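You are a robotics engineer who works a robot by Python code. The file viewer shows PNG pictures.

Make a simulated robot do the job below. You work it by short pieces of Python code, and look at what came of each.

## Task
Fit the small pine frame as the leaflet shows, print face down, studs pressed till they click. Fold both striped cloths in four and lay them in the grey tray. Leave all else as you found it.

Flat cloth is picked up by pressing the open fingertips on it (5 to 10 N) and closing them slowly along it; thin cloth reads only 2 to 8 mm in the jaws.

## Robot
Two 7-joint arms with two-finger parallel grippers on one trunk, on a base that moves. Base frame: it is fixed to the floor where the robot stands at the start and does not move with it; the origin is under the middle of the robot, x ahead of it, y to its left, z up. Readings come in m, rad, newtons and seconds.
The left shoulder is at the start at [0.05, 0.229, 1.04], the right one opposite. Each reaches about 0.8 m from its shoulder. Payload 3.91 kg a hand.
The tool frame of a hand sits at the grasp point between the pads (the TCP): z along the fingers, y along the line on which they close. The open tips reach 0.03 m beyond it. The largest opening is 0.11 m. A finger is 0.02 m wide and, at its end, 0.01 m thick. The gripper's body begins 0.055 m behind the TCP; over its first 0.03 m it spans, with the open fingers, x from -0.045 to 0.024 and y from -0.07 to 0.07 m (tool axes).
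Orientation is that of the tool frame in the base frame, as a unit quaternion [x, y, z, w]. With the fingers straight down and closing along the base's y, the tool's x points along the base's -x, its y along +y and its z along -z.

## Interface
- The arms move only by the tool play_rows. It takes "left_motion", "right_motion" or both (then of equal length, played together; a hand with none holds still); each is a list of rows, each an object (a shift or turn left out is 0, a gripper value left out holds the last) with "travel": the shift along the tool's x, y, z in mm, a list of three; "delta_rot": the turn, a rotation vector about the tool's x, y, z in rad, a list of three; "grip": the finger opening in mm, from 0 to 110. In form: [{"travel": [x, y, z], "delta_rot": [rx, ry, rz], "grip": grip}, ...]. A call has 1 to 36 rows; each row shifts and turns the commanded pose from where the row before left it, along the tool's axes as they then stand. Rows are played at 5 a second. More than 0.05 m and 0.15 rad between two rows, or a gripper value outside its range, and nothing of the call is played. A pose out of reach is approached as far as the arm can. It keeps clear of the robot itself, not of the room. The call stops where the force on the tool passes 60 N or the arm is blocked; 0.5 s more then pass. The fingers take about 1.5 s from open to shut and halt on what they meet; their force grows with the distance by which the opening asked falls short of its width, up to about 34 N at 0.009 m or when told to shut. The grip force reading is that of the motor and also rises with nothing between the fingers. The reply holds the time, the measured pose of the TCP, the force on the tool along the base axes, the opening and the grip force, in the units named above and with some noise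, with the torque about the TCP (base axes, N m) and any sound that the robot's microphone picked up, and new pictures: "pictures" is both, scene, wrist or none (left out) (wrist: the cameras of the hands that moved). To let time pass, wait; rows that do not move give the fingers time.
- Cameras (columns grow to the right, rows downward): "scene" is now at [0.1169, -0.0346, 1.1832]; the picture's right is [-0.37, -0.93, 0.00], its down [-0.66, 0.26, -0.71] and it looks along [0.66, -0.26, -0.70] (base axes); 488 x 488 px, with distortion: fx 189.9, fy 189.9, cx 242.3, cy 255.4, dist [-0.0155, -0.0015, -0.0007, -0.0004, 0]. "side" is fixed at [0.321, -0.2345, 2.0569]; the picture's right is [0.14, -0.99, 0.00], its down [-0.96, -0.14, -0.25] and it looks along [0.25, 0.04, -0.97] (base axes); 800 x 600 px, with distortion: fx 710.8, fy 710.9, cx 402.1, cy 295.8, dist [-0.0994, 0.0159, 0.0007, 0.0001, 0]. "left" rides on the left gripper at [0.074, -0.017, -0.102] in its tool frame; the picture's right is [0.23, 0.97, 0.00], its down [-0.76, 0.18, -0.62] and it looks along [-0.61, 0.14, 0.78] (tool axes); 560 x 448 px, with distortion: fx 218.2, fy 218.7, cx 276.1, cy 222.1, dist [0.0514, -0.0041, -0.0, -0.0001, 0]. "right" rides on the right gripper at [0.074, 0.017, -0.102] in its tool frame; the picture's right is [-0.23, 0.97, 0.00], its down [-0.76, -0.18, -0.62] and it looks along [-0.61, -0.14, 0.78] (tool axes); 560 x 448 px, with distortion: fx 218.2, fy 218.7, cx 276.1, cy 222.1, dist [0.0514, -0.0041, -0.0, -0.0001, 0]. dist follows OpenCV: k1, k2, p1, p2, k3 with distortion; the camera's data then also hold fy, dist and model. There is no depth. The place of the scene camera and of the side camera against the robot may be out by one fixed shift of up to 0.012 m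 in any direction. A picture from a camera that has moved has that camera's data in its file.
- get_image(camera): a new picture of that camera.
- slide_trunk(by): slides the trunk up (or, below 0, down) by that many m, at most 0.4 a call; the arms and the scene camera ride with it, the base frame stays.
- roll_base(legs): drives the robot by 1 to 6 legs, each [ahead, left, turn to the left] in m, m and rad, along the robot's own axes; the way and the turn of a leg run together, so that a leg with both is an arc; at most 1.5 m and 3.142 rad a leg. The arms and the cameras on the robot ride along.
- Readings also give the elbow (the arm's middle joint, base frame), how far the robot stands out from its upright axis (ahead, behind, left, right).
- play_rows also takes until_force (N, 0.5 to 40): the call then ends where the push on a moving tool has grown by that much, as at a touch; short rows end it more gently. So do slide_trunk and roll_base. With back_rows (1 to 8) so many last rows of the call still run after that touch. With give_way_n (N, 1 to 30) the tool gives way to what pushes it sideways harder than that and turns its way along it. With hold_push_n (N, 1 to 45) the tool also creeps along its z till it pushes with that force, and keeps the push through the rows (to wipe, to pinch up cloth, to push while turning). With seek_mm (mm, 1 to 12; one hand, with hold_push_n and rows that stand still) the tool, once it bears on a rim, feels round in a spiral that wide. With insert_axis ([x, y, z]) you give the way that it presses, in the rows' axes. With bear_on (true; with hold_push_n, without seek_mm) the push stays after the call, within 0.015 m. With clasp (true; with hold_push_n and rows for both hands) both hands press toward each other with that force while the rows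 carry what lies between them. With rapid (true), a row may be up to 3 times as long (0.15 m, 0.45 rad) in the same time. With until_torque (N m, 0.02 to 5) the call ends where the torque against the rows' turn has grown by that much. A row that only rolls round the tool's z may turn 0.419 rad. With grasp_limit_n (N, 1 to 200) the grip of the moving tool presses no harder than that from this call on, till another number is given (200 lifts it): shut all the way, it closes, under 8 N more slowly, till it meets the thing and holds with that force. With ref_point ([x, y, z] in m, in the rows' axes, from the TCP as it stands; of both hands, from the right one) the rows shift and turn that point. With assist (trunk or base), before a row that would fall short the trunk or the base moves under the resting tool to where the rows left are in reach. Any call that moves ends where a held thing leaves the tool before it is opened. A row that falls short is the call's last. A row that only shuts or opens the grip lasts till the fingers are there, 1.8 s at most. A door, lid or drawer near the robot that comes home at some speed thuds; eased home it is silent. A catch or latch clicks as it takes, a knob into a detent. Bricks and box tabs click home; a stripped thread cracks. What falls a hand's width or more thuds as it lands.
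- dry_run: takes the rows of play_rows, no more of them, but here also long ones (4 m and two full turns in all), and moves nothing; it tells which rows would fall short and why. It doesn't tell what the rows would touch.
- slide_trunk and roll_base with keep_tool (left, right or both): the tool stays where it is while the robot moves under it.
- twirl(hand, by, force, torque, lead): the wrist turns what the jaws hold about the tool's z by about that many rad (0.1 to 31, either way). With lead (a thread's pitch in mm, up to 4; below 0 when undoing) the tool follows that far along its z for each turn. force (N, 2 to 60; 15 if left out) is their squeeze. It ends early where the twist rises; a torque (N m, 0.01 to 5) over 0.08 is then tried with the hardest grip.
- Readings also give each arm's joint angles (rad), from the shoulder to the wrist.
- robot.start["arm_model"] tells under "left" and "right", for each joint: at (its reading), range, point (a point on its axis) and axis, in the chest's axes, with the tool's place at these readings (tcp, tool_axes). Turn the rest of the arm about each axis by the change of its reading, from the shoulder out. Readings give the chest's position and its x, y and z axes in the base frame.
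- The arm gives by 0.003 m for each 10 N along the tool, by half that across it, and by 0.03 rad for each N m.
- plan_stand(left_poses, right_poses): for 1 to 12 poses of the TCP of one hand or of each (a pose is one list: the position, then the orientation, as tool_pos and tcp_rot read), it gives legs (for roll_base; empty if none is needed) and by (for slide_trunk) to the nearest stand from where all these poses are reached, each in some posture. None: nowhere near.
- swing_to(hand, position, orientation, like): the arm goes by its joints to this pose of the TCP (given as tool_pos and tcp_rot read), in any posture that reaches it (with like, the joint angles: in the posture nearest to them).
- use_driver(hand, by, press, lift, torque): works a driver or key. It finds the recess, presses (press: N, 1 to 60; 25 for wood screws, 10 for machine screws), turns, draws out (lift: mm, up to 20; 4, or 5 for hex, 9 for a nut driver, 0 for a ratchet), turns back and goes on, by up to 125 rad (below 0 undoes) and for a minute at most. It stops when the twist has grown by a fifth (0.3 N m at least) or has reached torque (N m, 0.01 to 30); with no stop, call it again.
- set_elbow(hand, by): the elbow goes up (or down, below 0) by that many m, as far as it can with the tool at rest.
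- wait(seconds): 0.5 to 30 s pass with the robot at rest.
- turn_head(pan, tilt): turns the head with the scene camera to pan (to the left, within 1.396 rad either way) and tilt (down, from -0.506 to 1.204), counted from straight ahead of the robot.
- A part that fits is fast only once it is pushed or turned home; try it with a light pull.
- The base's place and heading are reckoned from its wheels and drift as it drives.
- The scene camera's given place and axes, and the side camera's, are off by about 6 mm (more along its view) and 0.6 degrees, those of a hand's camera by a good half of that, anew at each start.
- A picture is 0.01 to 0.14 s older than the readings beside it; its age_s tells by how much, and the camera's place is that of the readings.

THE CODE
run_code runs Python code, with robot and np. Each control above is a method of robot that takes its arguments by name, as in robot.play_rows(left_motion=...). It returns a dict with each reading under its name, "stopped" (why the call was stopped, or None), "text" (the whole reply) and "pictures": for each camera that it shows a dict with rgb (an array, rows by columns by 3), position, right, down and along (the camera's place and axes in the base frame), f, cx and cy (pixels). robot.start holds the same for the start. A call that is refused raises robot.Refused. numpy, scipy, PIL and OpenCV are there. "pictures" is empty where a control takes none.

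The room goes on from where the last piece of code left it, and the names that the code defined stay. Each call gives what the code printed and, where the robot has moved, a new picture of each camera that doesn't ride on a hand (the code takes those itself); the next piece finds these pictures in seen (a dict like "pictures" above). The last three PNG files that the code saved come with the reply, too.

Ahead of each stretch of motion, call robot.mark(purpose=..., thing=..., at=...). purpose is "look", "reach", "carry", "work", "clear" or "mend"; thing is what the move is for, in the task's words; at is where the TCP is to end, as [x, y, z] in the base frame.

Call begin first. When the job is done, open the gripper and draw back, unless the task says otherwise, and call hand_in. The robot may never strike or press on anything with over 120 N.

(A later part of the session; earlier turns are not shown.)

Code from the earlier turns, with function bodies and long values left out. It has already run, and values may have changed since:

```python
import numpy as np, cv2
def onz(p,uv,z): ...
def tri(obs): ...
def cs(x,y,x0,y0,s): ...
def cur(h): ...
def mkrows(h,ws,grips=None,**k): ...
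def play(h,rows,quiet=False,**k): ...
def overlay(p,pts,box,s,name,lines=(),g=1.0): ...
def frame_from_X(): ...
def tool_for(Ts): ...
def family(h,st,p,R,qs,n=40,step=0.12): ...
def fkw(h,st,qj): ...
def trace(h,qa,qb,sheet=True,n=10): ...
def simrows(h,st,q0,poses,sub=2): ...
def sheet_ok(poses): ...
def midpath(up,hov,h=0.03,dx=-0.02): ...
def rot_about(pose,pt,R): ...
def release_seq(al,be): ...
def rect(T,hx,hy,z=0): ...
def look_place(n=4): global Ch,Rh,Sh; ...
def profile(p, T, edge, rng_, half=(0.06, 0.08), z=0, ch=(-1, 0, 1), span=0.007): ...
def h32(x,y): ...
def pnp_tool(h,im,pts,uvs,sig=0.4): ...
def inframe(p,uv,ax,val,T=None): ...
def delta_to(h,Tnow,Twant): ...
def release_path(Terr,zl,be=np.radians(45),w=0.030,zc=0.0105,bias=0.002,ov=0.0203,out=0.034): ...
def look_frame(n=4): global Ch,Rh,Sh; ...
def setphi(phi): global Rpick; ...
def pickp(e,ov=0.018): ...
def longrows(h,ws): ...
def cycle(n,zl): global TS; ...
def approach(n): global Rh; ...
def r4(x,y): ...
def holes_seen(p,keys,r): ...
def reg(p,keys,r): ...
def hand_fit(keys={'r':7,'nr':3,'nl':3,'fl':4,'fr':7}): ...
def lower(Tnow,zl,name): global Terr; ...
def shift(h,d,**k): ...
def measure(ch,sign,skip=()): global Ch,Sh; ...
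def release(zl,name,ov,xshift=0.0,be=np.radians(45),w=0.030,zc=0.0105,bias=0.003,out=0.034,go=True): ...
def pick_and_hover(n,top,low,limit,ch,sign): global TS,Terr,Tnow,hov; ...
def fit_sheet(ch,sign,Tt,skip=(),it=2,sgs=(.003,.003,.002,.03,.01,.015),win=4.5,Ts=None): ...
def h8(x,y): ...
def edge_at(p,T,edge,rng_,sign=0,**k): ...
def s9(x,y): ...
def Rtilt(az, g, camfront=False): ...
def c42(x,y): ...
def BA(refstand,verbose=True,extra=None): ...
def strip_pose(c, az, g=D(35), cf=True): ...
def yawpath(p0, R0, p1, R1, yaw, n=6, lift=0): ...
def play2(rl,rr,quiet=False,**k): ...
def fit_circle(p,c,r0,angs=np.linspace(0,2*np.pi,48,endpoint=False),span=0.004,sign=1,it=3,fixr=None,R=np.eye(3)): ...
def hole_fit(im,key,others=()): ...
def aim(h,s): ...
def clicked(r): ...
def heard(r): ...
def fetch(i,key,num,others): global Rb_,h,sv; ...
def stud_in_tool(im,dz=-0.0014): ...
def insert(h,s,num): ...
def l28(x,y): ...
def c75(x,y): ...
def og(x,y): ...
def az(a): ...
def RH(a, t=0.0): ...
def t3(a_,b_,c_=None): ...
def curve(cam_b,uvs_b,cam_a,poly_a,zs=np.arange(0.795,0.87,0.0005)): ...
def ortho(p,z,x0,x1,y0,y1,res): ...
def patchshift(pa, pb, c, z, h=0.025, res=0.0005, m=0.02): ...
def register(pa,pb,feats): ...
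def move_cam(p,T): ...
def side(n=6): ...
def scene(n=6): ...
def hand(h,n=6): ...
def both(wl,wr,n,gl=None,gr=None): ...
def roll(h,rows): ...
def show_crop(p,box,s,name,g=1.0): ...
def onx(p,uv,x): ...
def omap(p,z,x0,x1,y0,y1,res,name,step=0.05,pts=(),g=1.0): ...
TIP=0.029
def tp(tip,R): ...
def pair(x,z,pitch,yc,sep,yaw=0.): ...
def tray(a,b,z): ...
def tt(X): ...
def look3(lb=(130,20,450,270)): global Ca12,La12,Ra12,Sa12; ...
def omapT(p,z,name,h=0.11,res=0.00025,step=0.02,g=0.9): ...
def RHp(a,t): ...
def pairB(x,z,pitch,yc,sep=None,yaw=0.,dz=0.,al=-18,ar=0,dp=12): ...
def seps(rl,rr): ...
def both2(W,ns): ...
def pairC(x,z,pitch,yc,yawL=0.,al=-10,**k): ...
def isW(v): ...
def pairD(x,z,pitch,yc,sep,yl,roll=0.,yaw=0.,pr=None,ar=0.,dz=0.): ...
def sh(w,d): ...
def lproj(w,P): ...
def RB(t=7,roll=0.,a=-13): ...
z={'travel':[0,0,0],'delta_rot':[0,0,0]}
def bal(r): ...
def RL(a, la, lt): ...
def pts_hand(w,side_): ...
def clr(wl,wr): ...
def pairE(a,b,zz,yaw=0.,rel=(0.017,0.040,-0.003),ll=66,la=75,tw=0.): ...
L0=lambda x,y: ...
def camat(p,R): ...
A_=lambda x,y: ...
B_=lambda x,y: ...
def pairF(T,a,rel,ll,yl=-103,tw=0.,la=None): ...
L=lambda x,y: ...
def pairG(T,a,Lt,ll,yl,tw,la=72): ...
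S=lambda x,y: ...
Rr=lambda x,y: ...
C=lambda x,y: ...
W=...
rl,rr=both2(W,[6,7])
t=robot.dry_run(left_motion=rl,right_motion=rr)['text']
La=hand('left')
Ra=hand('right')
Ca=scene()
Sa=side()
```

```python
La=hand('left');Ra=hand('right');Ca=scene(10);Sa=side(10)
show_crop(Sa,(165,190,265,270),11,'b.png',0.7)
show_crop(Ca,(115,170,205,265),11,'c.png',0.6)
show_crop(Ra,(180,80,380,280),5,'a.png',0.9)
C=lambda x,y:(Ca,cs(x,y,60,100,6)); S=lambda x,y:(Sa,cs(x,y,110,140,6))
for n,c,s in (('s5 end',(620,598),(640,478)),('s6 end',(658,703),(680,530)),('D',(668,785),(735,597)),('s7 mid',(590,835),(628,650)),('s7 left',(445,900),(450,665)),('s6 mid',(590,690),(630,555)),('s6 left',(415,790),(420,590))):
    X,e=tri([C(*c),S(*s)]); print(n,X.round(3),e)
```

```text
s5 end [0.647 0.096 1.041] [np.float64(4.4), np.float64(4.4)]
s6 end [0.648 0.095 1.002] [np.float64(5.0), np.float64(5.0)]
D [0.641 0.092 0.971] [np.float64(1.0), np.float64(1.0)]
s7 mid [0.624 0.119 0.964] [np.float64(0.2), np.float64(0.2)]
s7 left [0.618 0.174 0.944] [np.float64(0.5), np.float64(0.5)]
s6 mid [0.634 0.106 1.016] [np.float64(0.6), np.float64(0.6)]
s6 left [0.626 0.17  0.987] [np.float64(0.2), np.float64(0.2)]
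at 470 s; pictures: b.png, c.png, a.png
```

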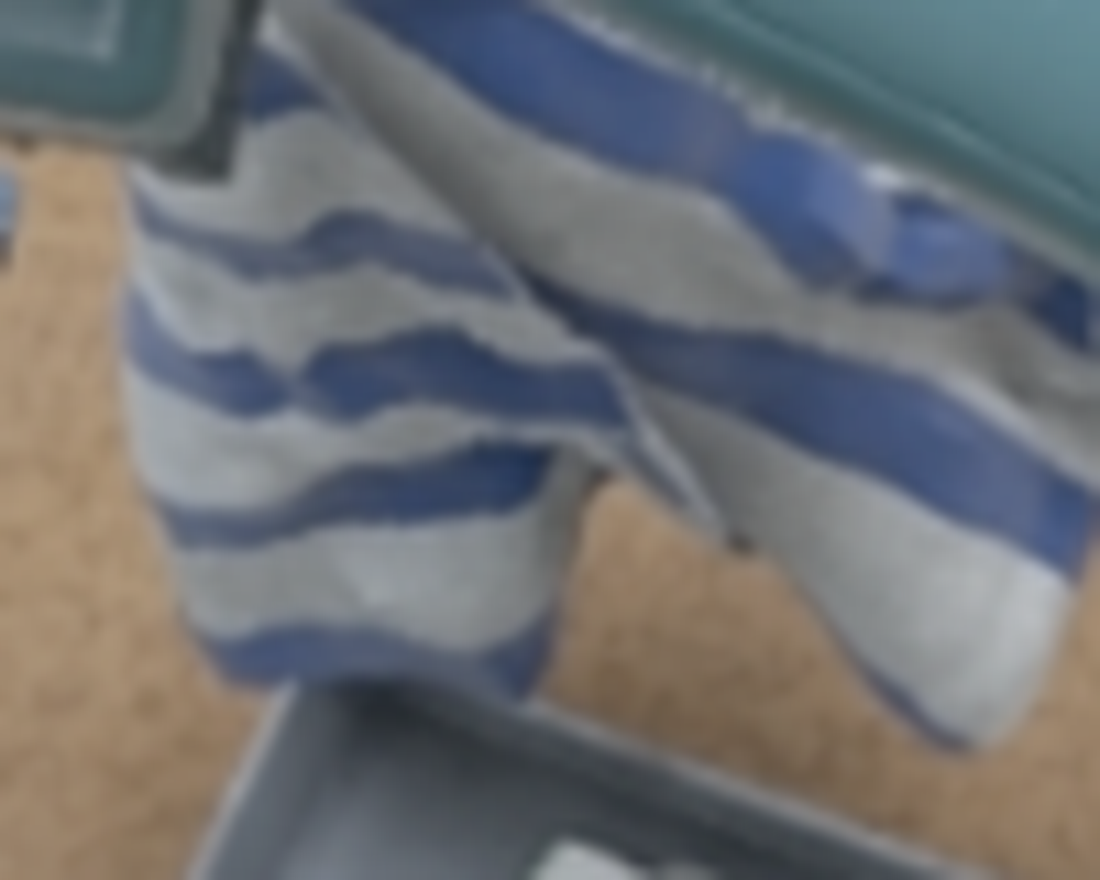

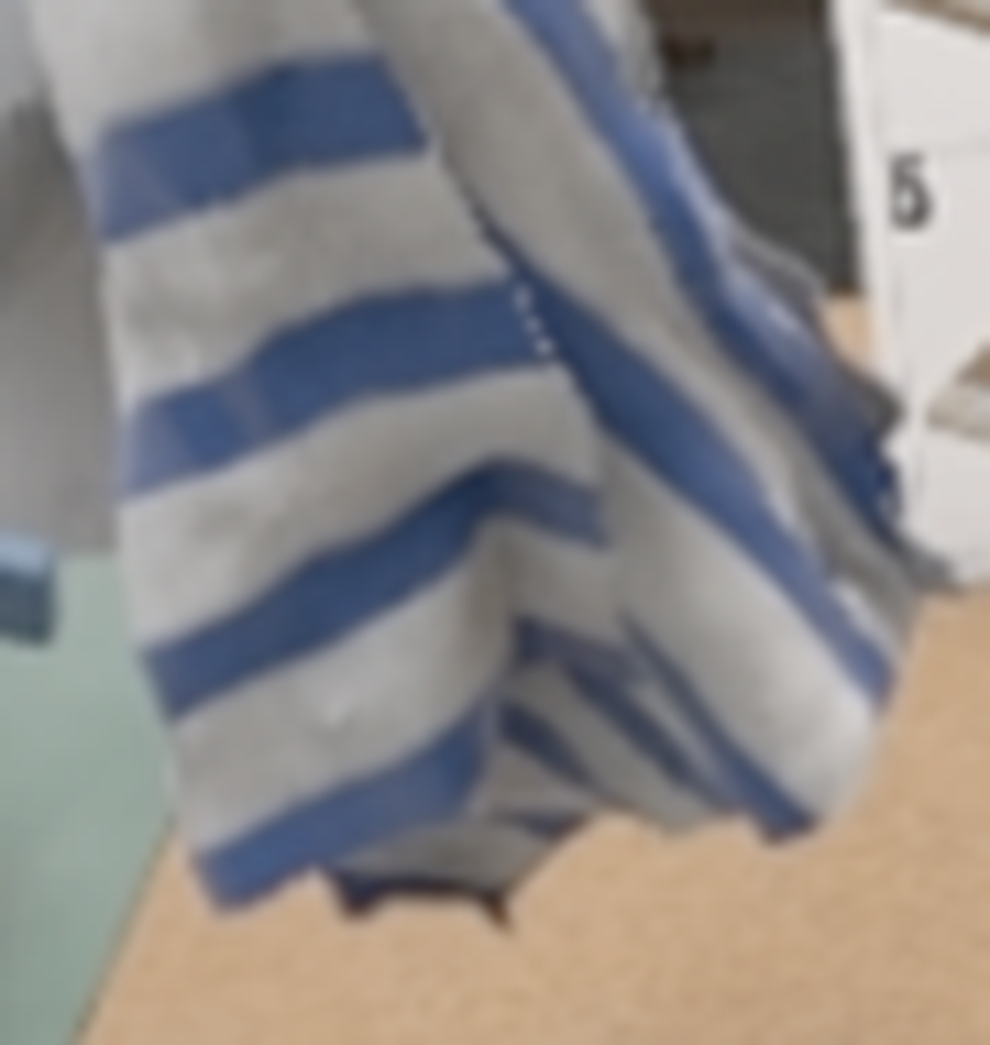

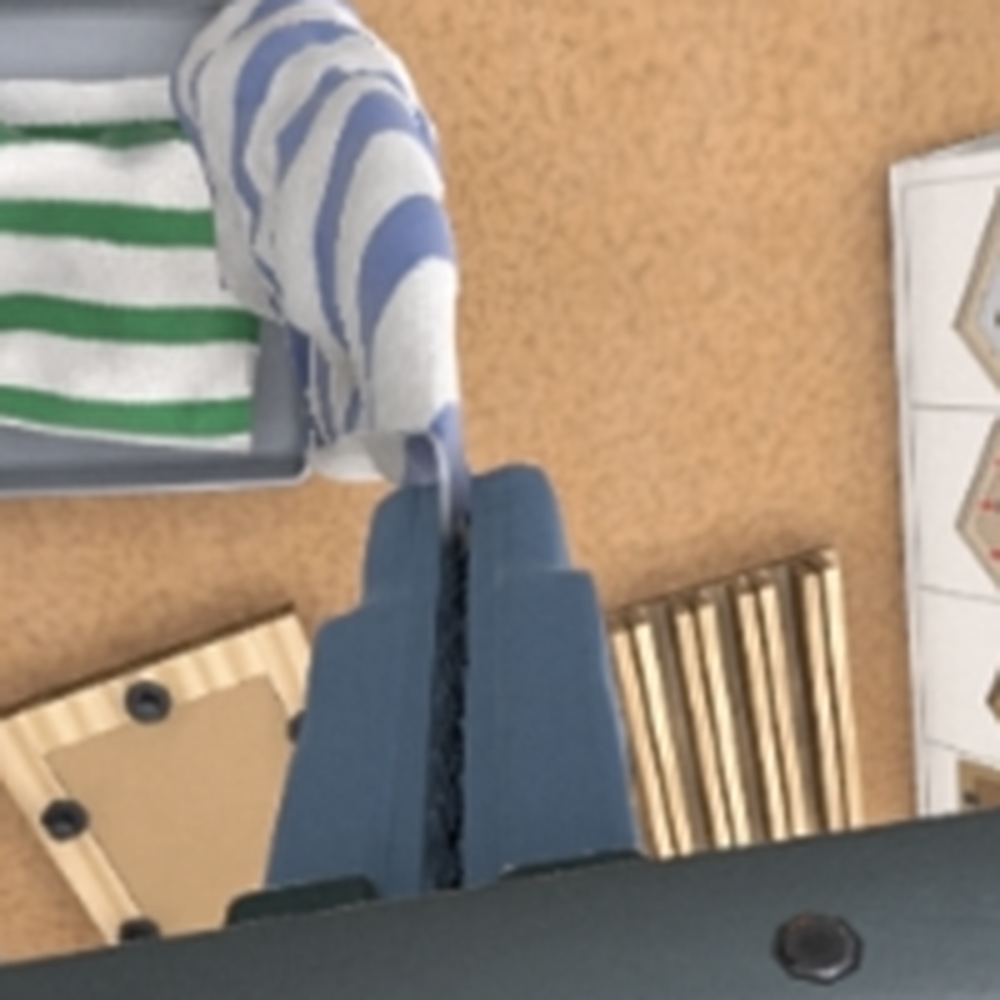

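```python
W=[(tp((0.64,0.232,0.985),RH(-80,70)),tp((0.66,0.105,1.185),RL(45,35,14))),
   (tp((0.625,0.228,0.99),RH(-70,71)),tp((0.66,0.105,1.185),RL(0,35,13))),
   (tp((0.617,0.21,0.992),RH(-60,72)),tp((0.66,0.105,1.185),RL(-40,35,12)))]
rl,rr=both2(W,[7,7,7])
for w in W: print(clr(*w))
t=robot.dry_run(left_motion=rl,right_motion=rr)['text']; print(t)
if 'every row' in t:
    robot.mark(purpose='mend',thing='blue striped cloth',at=[float(v) for v in W[-1][0][0]])
    r=play2(rl,rr)
```

```text
(np.float64(0.209), array([ 0.092,  0.001, -0.095]), array([ 0.011, -0.014,  0.03 ]))
(np.float64(0.209), array([ 0.092,  0.001, -0.095]), array([-0.011, -0.014,  0.03 ]))
(np.float64(0.199), array([ 0.092,  0.001, -0.095]), array([-0.011, -0.014,  0.03 ]))
every row is in reach
t 474.5 stopped: None
  left pos [0.6028 0.2341 1.0007] z [ 0.477 -0.825 -0.303] F [0.5, 0.3, 1.9] T [0.19, 0.14, -0.07] w 0.0359 gf 0.0 q [ 1.28  1.11 -1.32  1.89 -0.7   0.64 -1.07]
  right pos [0.6544 0.1026 1.2138] z [ 0.171  0.115 -0.978] F [-0.4, 0.4, 0.1] T [-0.03, -0.04, 0.02] w 0.002 gf 10.5 q [ 2.24  0.12 -1.62  1.03 -1.12  1.76  1.93]
  > left joints allow a turn about the tool's z of: [2.094, -5.061]
  > right joints allow a turn about the tool's z of: [1.396, -4.887]
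  elbows [0.239, 0.517, 1.052] [0.523, -0.1791, 1.2851] chest z 1.092
at 475 s; pictures: scene, side
```

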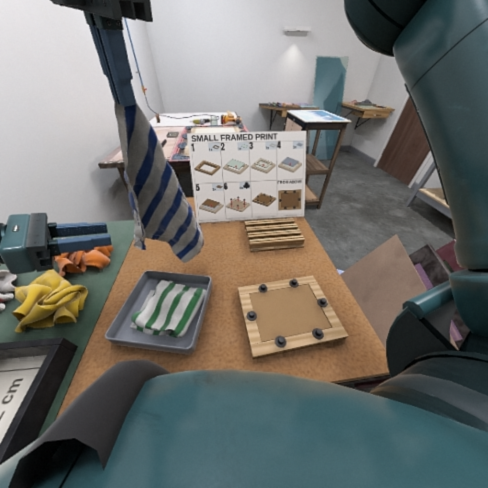

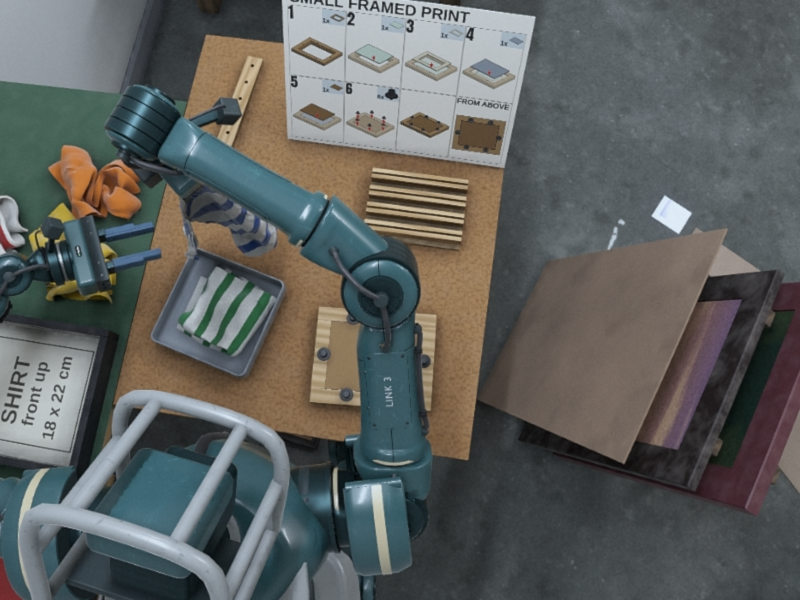

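```python
La=hand('left');Ra=hand('right');Ca=scene();Sa=side()
show_crop(La,(160,20,400,260),4.5,'a.png',0.8)
show_crop(Sa,(130,150,290,290),6,'b.png',0.7)
show_crop(Ca,(80,120,220,290),6,'c.png',0.6)
```

```text
at 477 s; pictures: a.png, b.png, c.png
```

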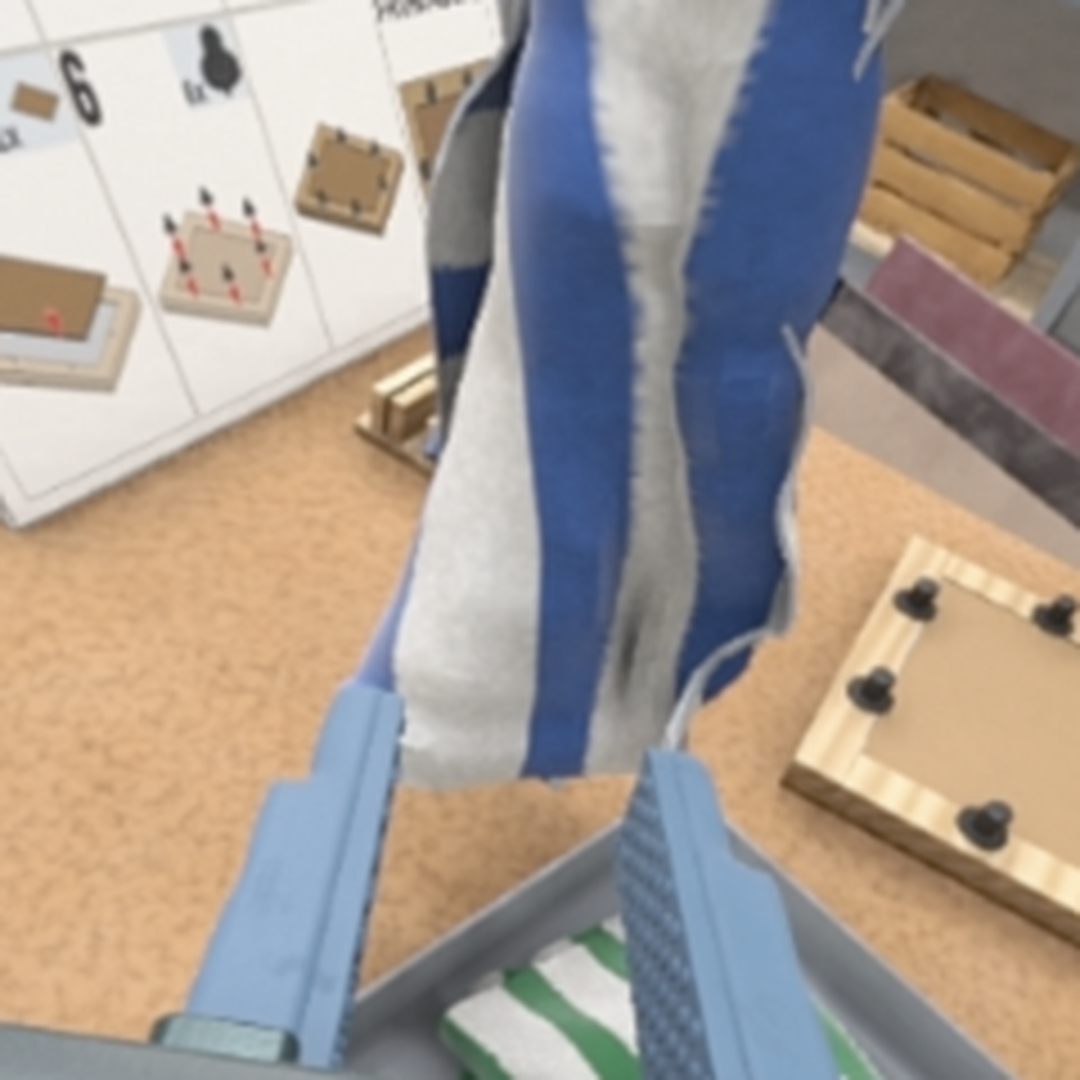

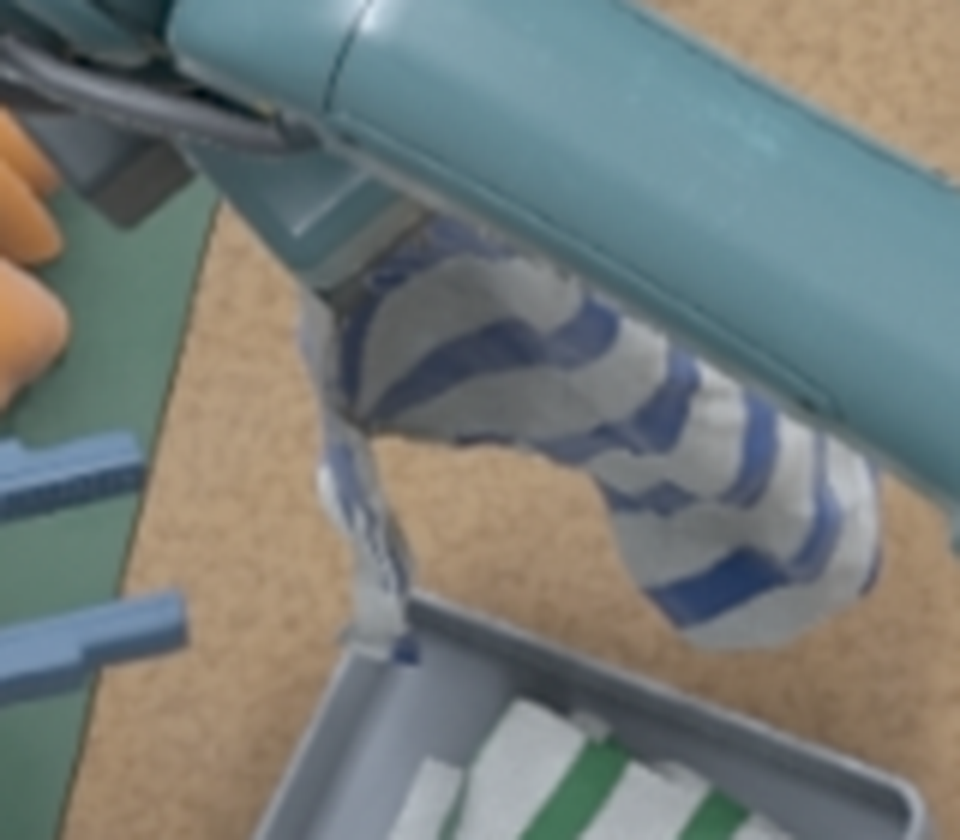

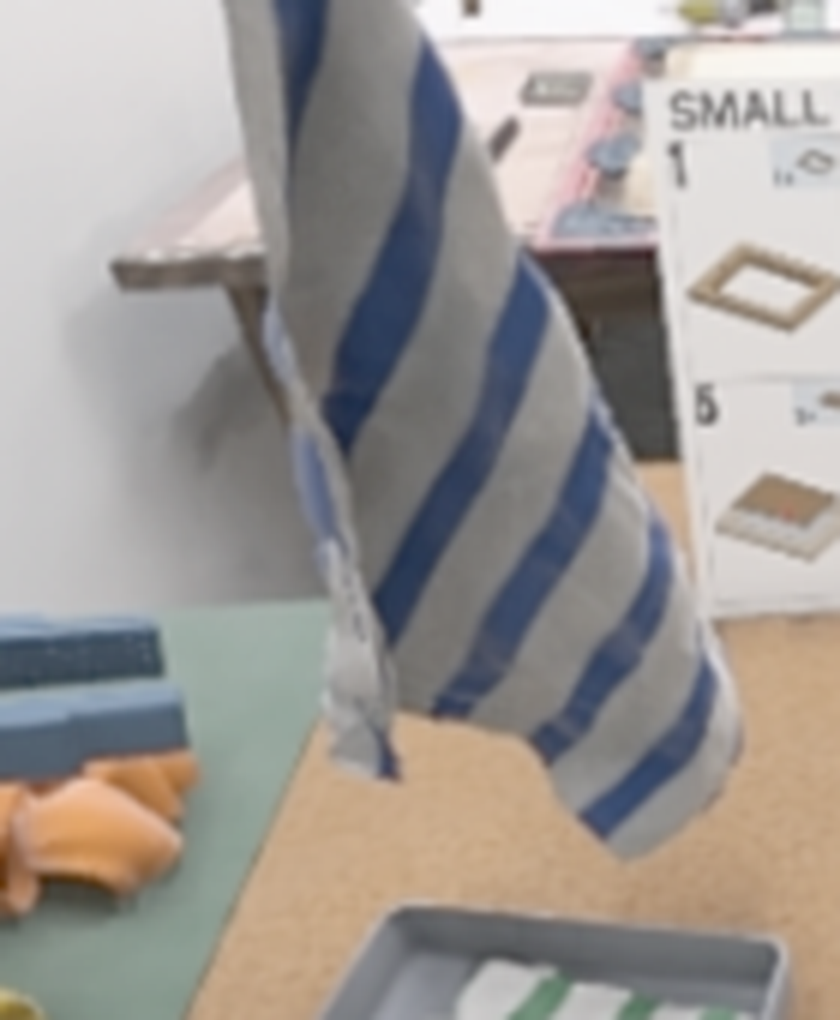

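```python
L=lambda x,y:cs(x,y,160,20,4.5)
for n,uv,zz in (('D',(428,450),0.971),('s6 end lo',(437,360),0.993),('s6 end hi',(432,268),1.012),('s5 end',(470,100),1.04)):
    print(n,onz(La,L(*uv),zz).round(3))
C=lambda x,y:(Ca,cs(x,y,80,120,6)); S=lambda x,y:(Sa,cs(x,y,130,150,6))
for n,o in (('s2 bot',[C(392,775),S(405,657),(La,L(552,780))]),('s3 bot',[C(385,645),S(372,420)]),('s4 bot',[C(450,712),S(535,445)])):
    X,e=tri(o); print(n,X.round(3),e)
La_pre=La
```

```text
D [0.694 0.123 0.971]
s6 end lo [0.693 0.126 0.993]
s6 end hi [0.694 0.132 1.012]
s5 end [0.688 0.134 1.04 ]
s2 bot [0.62  0.155 0.937] [np.float64(4.4), np.float64(11.3), np.float64(7.9)]
s3 bot [0.666 0.161 0.967] [np.float64(4.0), np.float64(4.0)]
s4 bot [0.677 0.141 0.924] [np.float64(7.5), np.float64(7.5)]
at 477 s; pictures: none, as the robot has not moved
```

```python
ws=[tp((0.665,0.21,0.995),RH(-76,72)),tp((0.70,0.175,0.992),RH(-92,72))]
rows=mkrows('left',ws,grips=[30,26],v=0.12,blend=0.02)
t=robot.dry_run(left_motion=rows)['text']; print(t)
if 'every row' in t:
    robot.mark(purpose='mend',thing='blue striped cloth',at=[float(v) for v in tp((0.694,0.10,0.975),RH(-92,72))[0]])
    r=play('left',rows)
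    La=hand('left')
    show_crop(La,(180,40,380,240),5,'a.png',0.7)
```

```text
every row is in reach
t 478.5 stopped: None
  left pos [0.7013 0.2016 1.0014] z [-0.036 -0.951 -0.308] F [0.2, 0.6, 0.8] T [0.05, -0.01, -0.02] w 0.0276 gf 0.0 q [ 1.39  0.45 -1.26  0.88 -0.59  1.5  -1.48]
  > left joints allow a turn about the tool's z of: [1.571, -4.887]
at 478 s; pictures: scene, side, a.png
```

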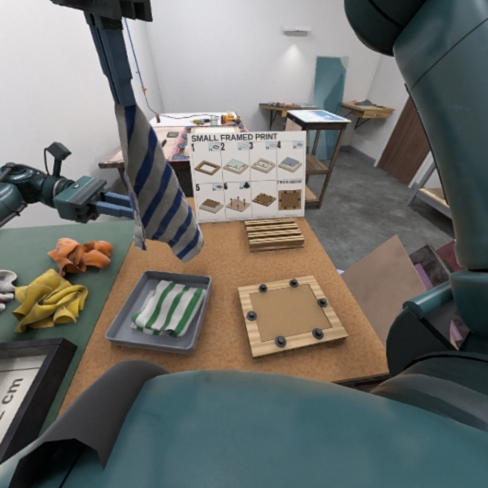

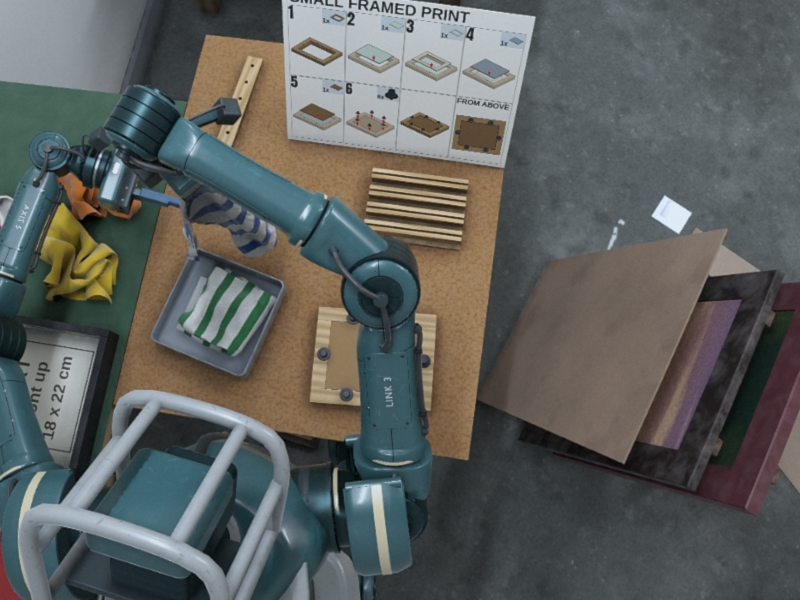

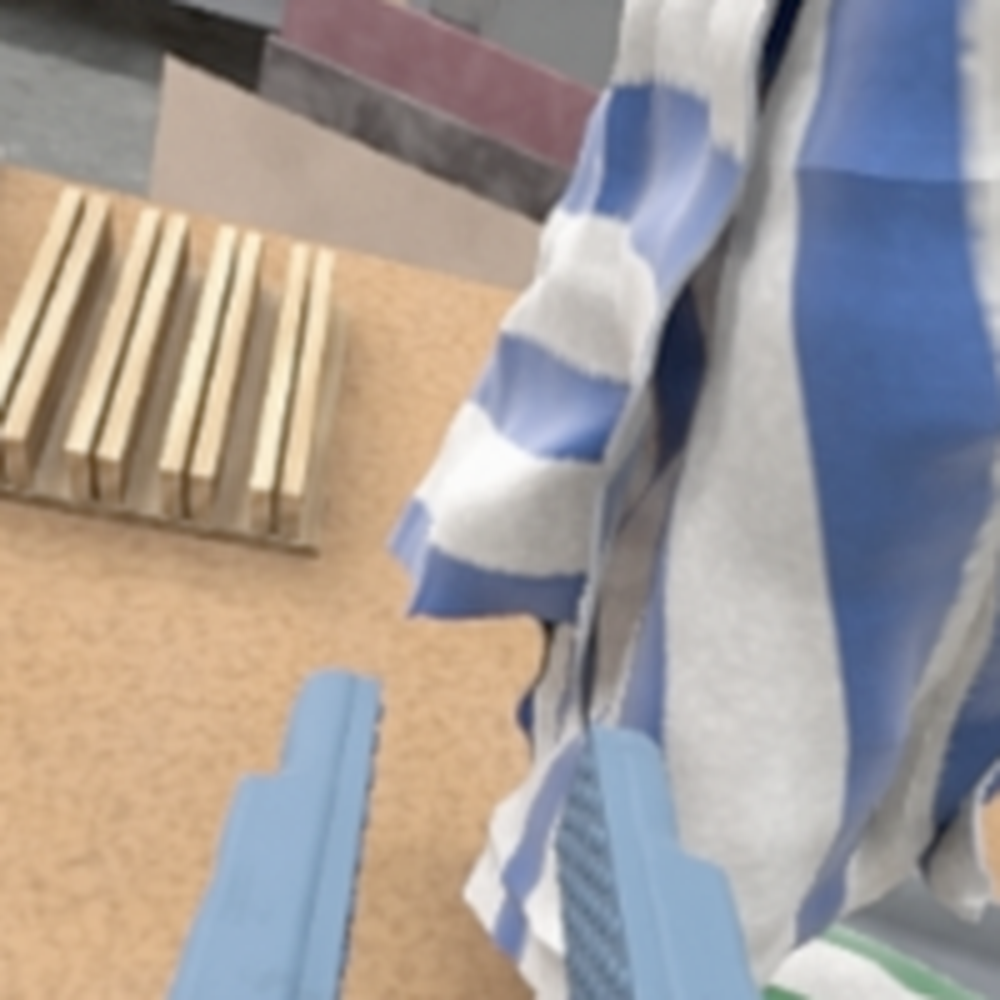

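```python
La=hand('left',10)
show_crop(La,(255,90,335,210),9,'a.png',0.8)
show_crop(La_pre,(235,30,295,150),9,'b.png',0.6)
p,R=cur('left')
N=lambda x,y:(La,cs(x,y,180,40,5)); O=lambda x,y:(La_pre,cs(x,y,160,20,4.5))
for n,o in (('s5 lo',[N(662,305),O(463,112)]),('s6 hi',[N(630,388),O(431,268)]),('s6 lo',[N(605,462),O(437,362)]),('s6 hi b',[N(608,470),O(431,268)]),('D',[N(586,715),O(428,455)]),('D b',[N(588,650),O(428,455)])):
    X,e=tri(o); print(n,X.round(3),e,((X-p)@R*1000).round(1))
```

```text
s5 lo [0.687 0.138 1.04 ] [np.float64(0.2), np.float64(0.2)] [56.4 12.  49. ]
s6 hi [0.687 0.139 1.023] [np.float64(6.1), np.float64(6.1)] [39.8 11.9 53.6]
s6 lo [0.685 0.134 1.007] [np.float64(7.6), np.float64(7.6)] [26.  13.2 63.3]
s6 hi b [0.687 0.141 1.018] [np.float64(0.9), np.float64(0.9)] [34.7 11.7 53. ]
D [0.679 0.15  0.986] [np.float64(3.2), np.float64(3.2)] [ 1.3 19.9 55. ]
D b [0.681 0.143 0.986] [np.float64(1.7), np.float64(1.7)] [ 4.2 18.1 61.3]
at 478 s; pictures: a.png, b.png
```

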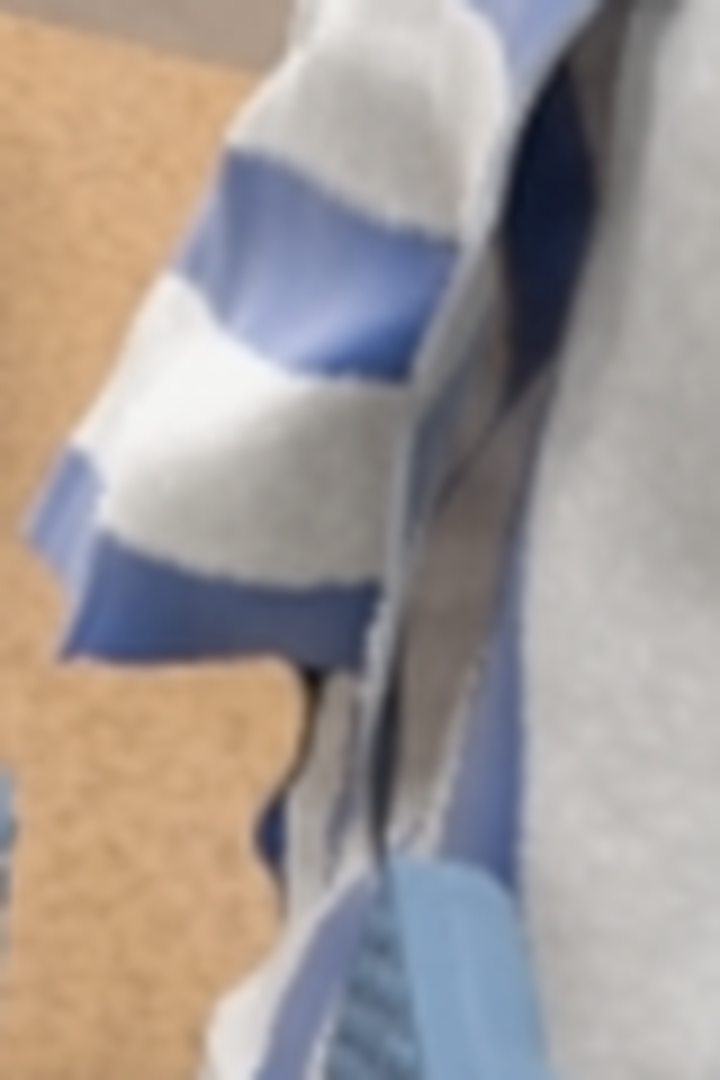

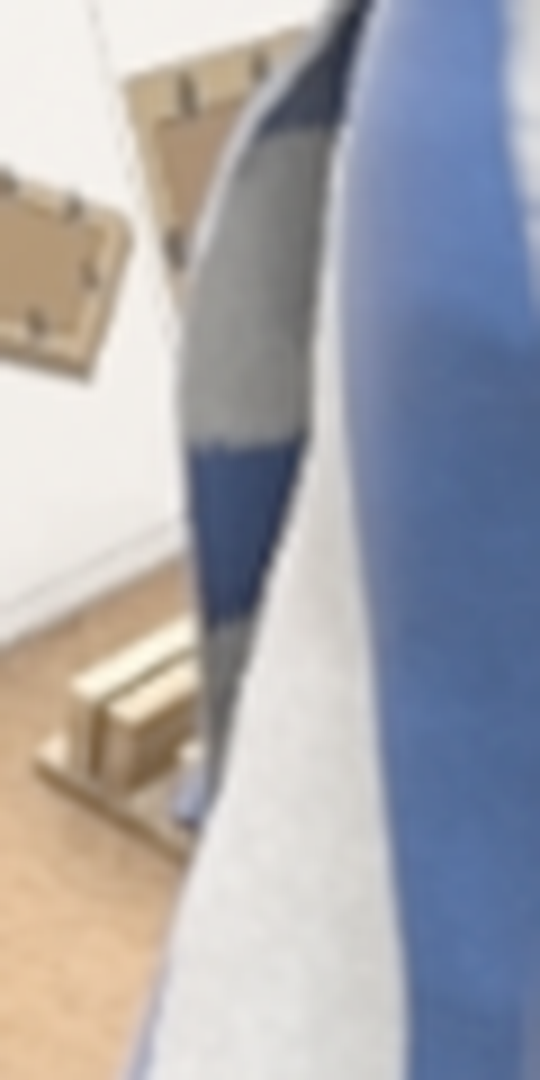

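```python
p,R=cur('left'); tip0=p+TIP*R[:,2]
R2=RH(-99,73)
tgt=p+R@[0.003,0.014,0.056]
ws=[tp(p+R@[0.002,0.009,0.038],RH(-96,72.5)),tp(tgt,R2)]
rows=mkrows('left',ws,v=0.05,blend=0.004)
r=play('left',rows)
La2=hand('left',4)
show_crop(La2,(210,80,350,240),7,'a.png',0.8)
```

```text
t 479.8 stopped: None
  left pos [0.6896 0.1749 0.9951] z [-0.15  -0.943 -0.298] F [0.6, 1.3, 0.0] T [-0.08, 0.02, -0.05] w 0.0276 gf 0.2 q [ 1.38  0.38 -1.27  0.86 -0.59  1.57 -1.51]
  > left joints allow a turn about the tool's z of: [1.571, -4.887]
at 481 s; pictures: scene, side, a.png
```

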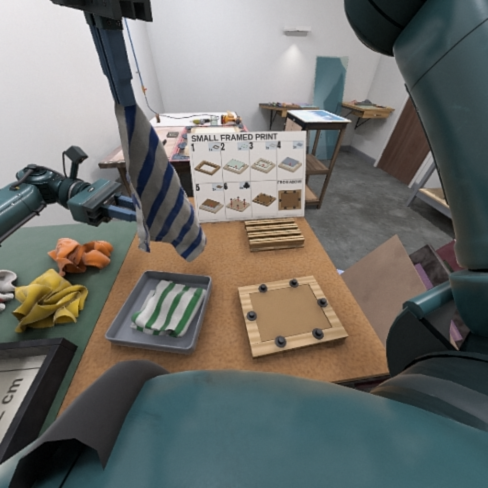

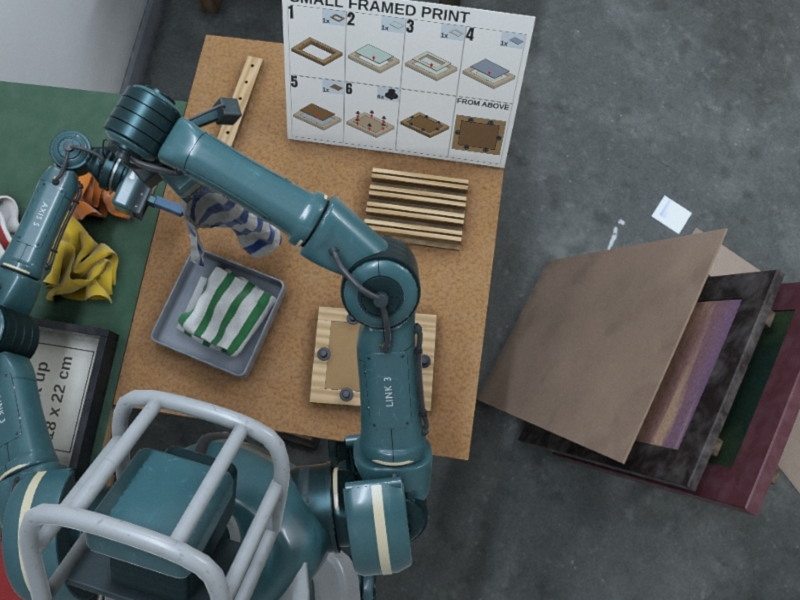

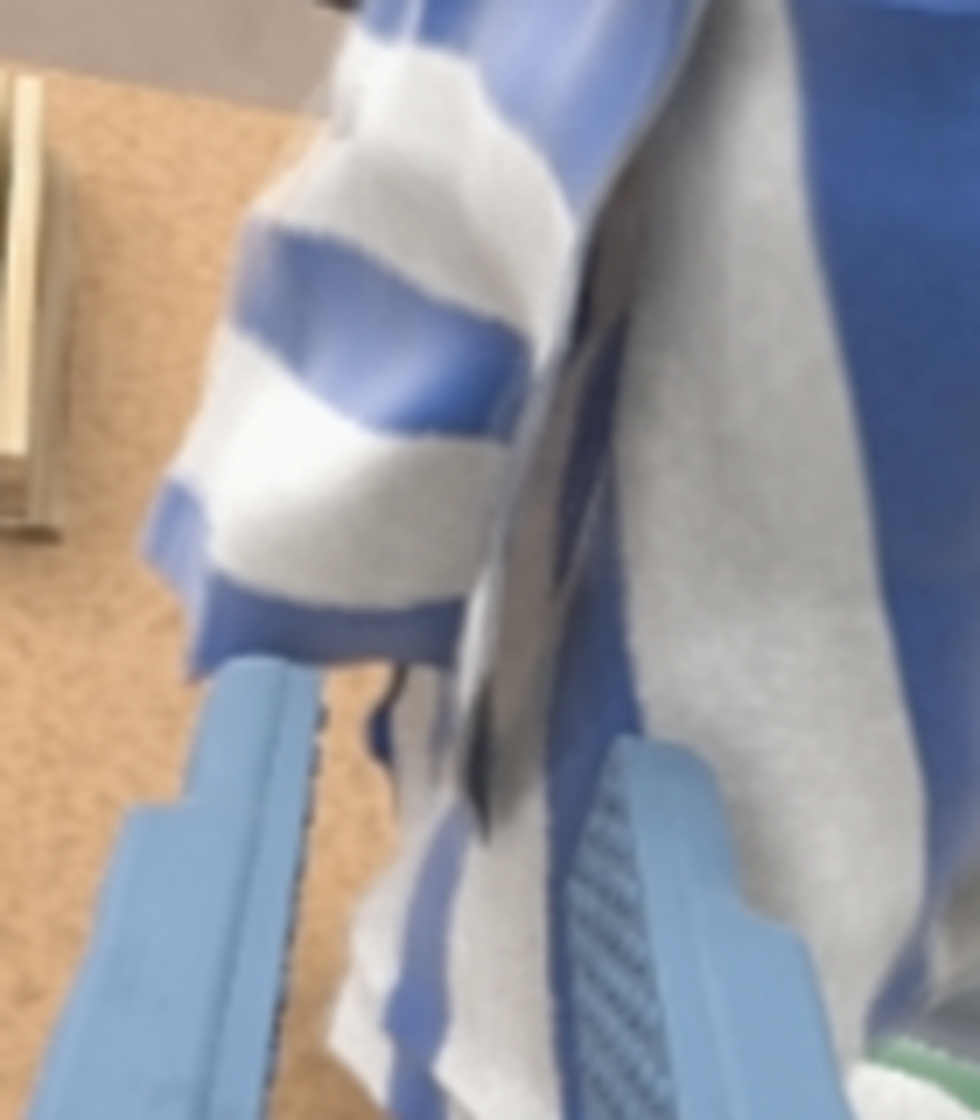

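```python
La2=hand('left',8); show_crop(La2,(210,80,350,240),7,'a.png',0.8)
p,R=cur('left')
for zz in (0.97,0.977,0.984):
    X=onz(La2,cs(487,843,210,80,7),zz); print(X.round(3),((X-p)@R*1000).round(1))
X=onz(La2,cs(577,245,210,80,7),1.04); print('s5lo',X.round(3),((X-p)@R*1000).round(1))
for zz in (0.97,0.977,0.984):
    X=onz(La,cs(385,868,255,90,9),zz); print('before',X.round(3),((X-p)@R*1000).round(1))
```

```text
[0.677 0.141 0.97 ] [-13.4   7.2  41.3]
[0.679 0.147 0.977] [-8.5  6.  33.4]
[0.681 0.153 0.984] [-3.7  4.7 25.5]
s5lo [0.686 0.142 1.04 ] [52.6 -1.6 17.8]
before [0.675 0.142 0.97 ] [-13.8   8.8  40.2]
before [0.678 0.149 0.977] [-9.2  7.7 31.4]
before [0.68  0.156 0.984] [-4.6  6.5 22.5]
at 481 s; pictures: a.png
```

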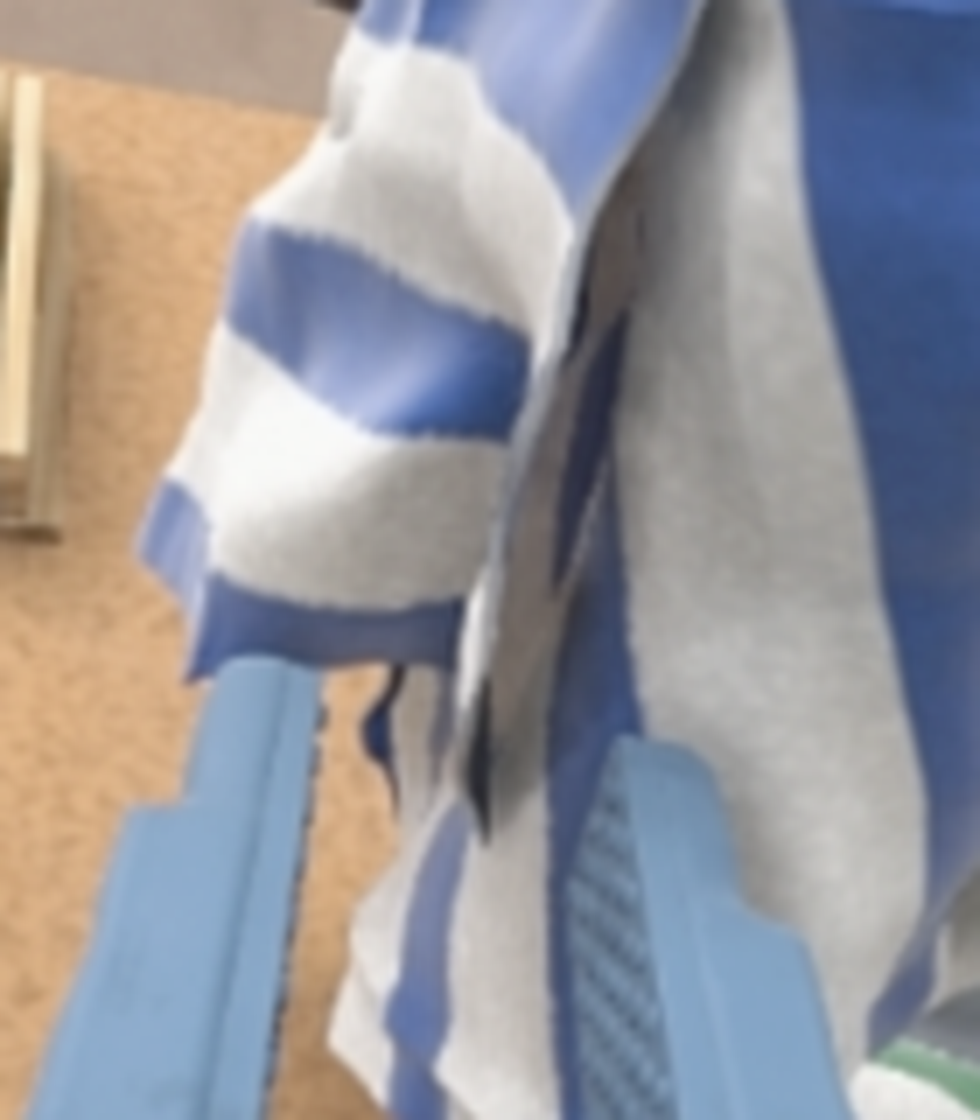

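```python
p,R=cur('left')
rows=mkrows('left',[(p+R@[0.002,-0.003,0.008],R),(p+R@[0.004,-0.001,0.026],R)],v=0.04,blend=0.003)
r=play('left',rows)
La3=hand('left',5)
show_crop(La3,(210,100,350,260),7,'a.png',0.7)
```

```text
t 482.6 stopped: None
  left pos [0.6866 0.1496 0.9913] z [-0.151 -0.942 -0.299] F [0.4, 1.3, 0.5] T [-0.02, 0.0, -0.03] w 0.0235 gf 0.0 q [ 1.38  0.38 -1.31  0.93 -0.56  1.49 -1.5 ]
  > left joints allow a turn about the tool's z of: [1.571, -4.887]
at 483 s; pictures: scene, side, a.png
```

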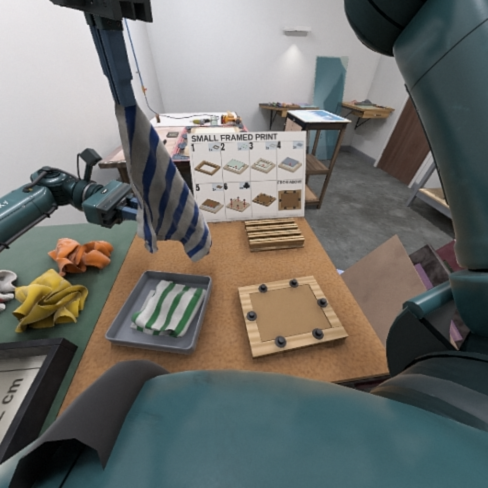

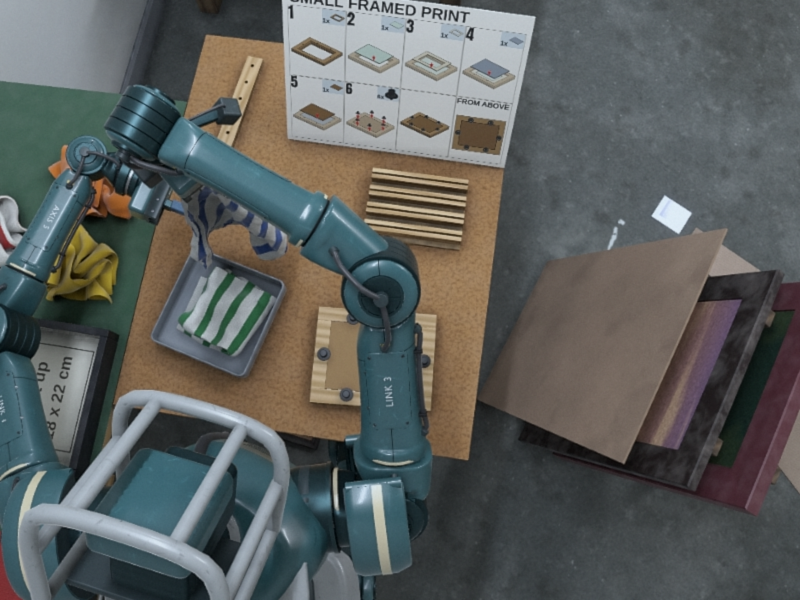

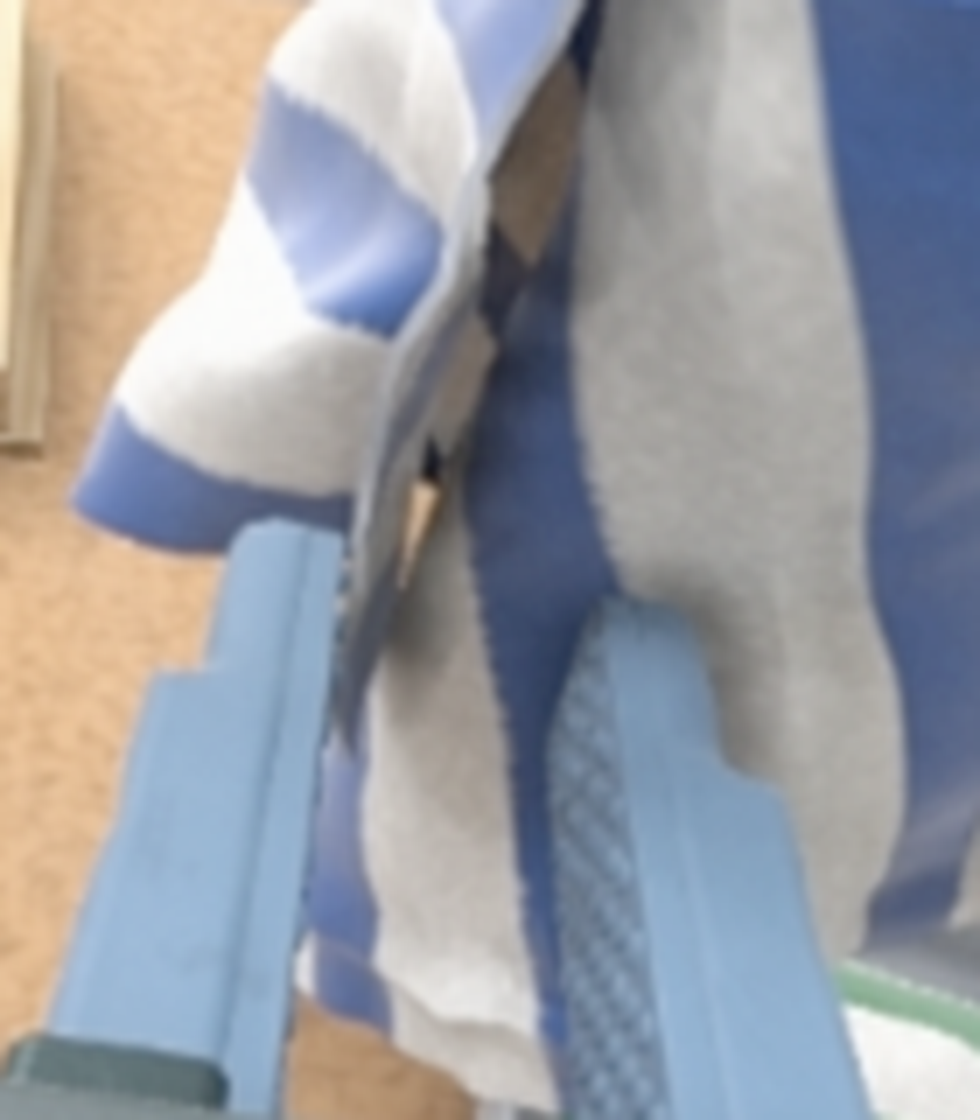

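```python
La3=hand('left',8); Ca=scene(8)
p,R=cur('left')
for zz in (0.97,0.977,0.984):
    X=onz(La3,cs(350,760,210,100,7),zz); print(X.round(3),((X-p)@R*1000).round(1))
X=onz(La3,cs(478,175,210,100,7),1.04); print('s5lo',X.round(3),((X-p)@R*1000).round(1))
pts=[p+R@[x,-0.0118,zz] for x in (-0.01,0.01) for zz in (0.0,0.01,0.02,0.03)]
overlay(La3,pts,(235,150,305,250),10,'a.png',g=0.7)
```

```text
[0.691 0.127 0.97 ] [-13.8  -7.5  27.1]
[0.692 0.132 0.977] [-8.8 -8.  19.8]
[0.693 0.138 0.984] [-3.7 -8.4 12.5]
s5lo [0.693 0.133 1.04 ] [51.2 -8.8  0.3]
at 483 s; pictures: a.png
```

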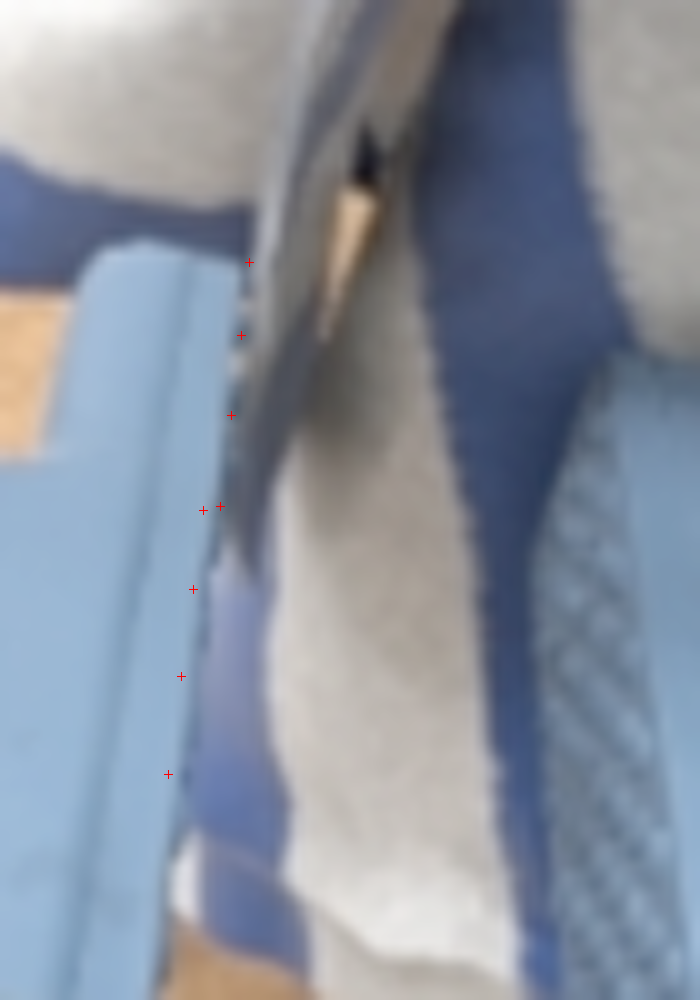

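```python
p,R=cur('left')
rows=mkrows('left',[(p+R@[-0.001,-0.006,0.003],R),(p+R@[-0.001,-0.006,0.012],R)],grips=[15,15],v=0.03,blend=0.002)
r=play('left',rows+[dict(z)])
La4=hand('left',5)
show_crop(La4,(220,120,330,260),8,'a.png',0.7)
```

```text
t 484.1 stopped: None
  left pos [0.6909 0.1378 0.9871] z [-0.152 -0.942 -0.298] F [0.3, 1.3, 0.3] T [-0.04, 0.0, -0.01] w 0.0142 gf 0.0 q [ 1.37  0.35 -1.31  0.91 -0.57  1.48 -1.5 ]
  > left joints allow a turn about the tool's z of: [1.571, -4.887]
at 485 s; pictures: scene, side, a.png
```

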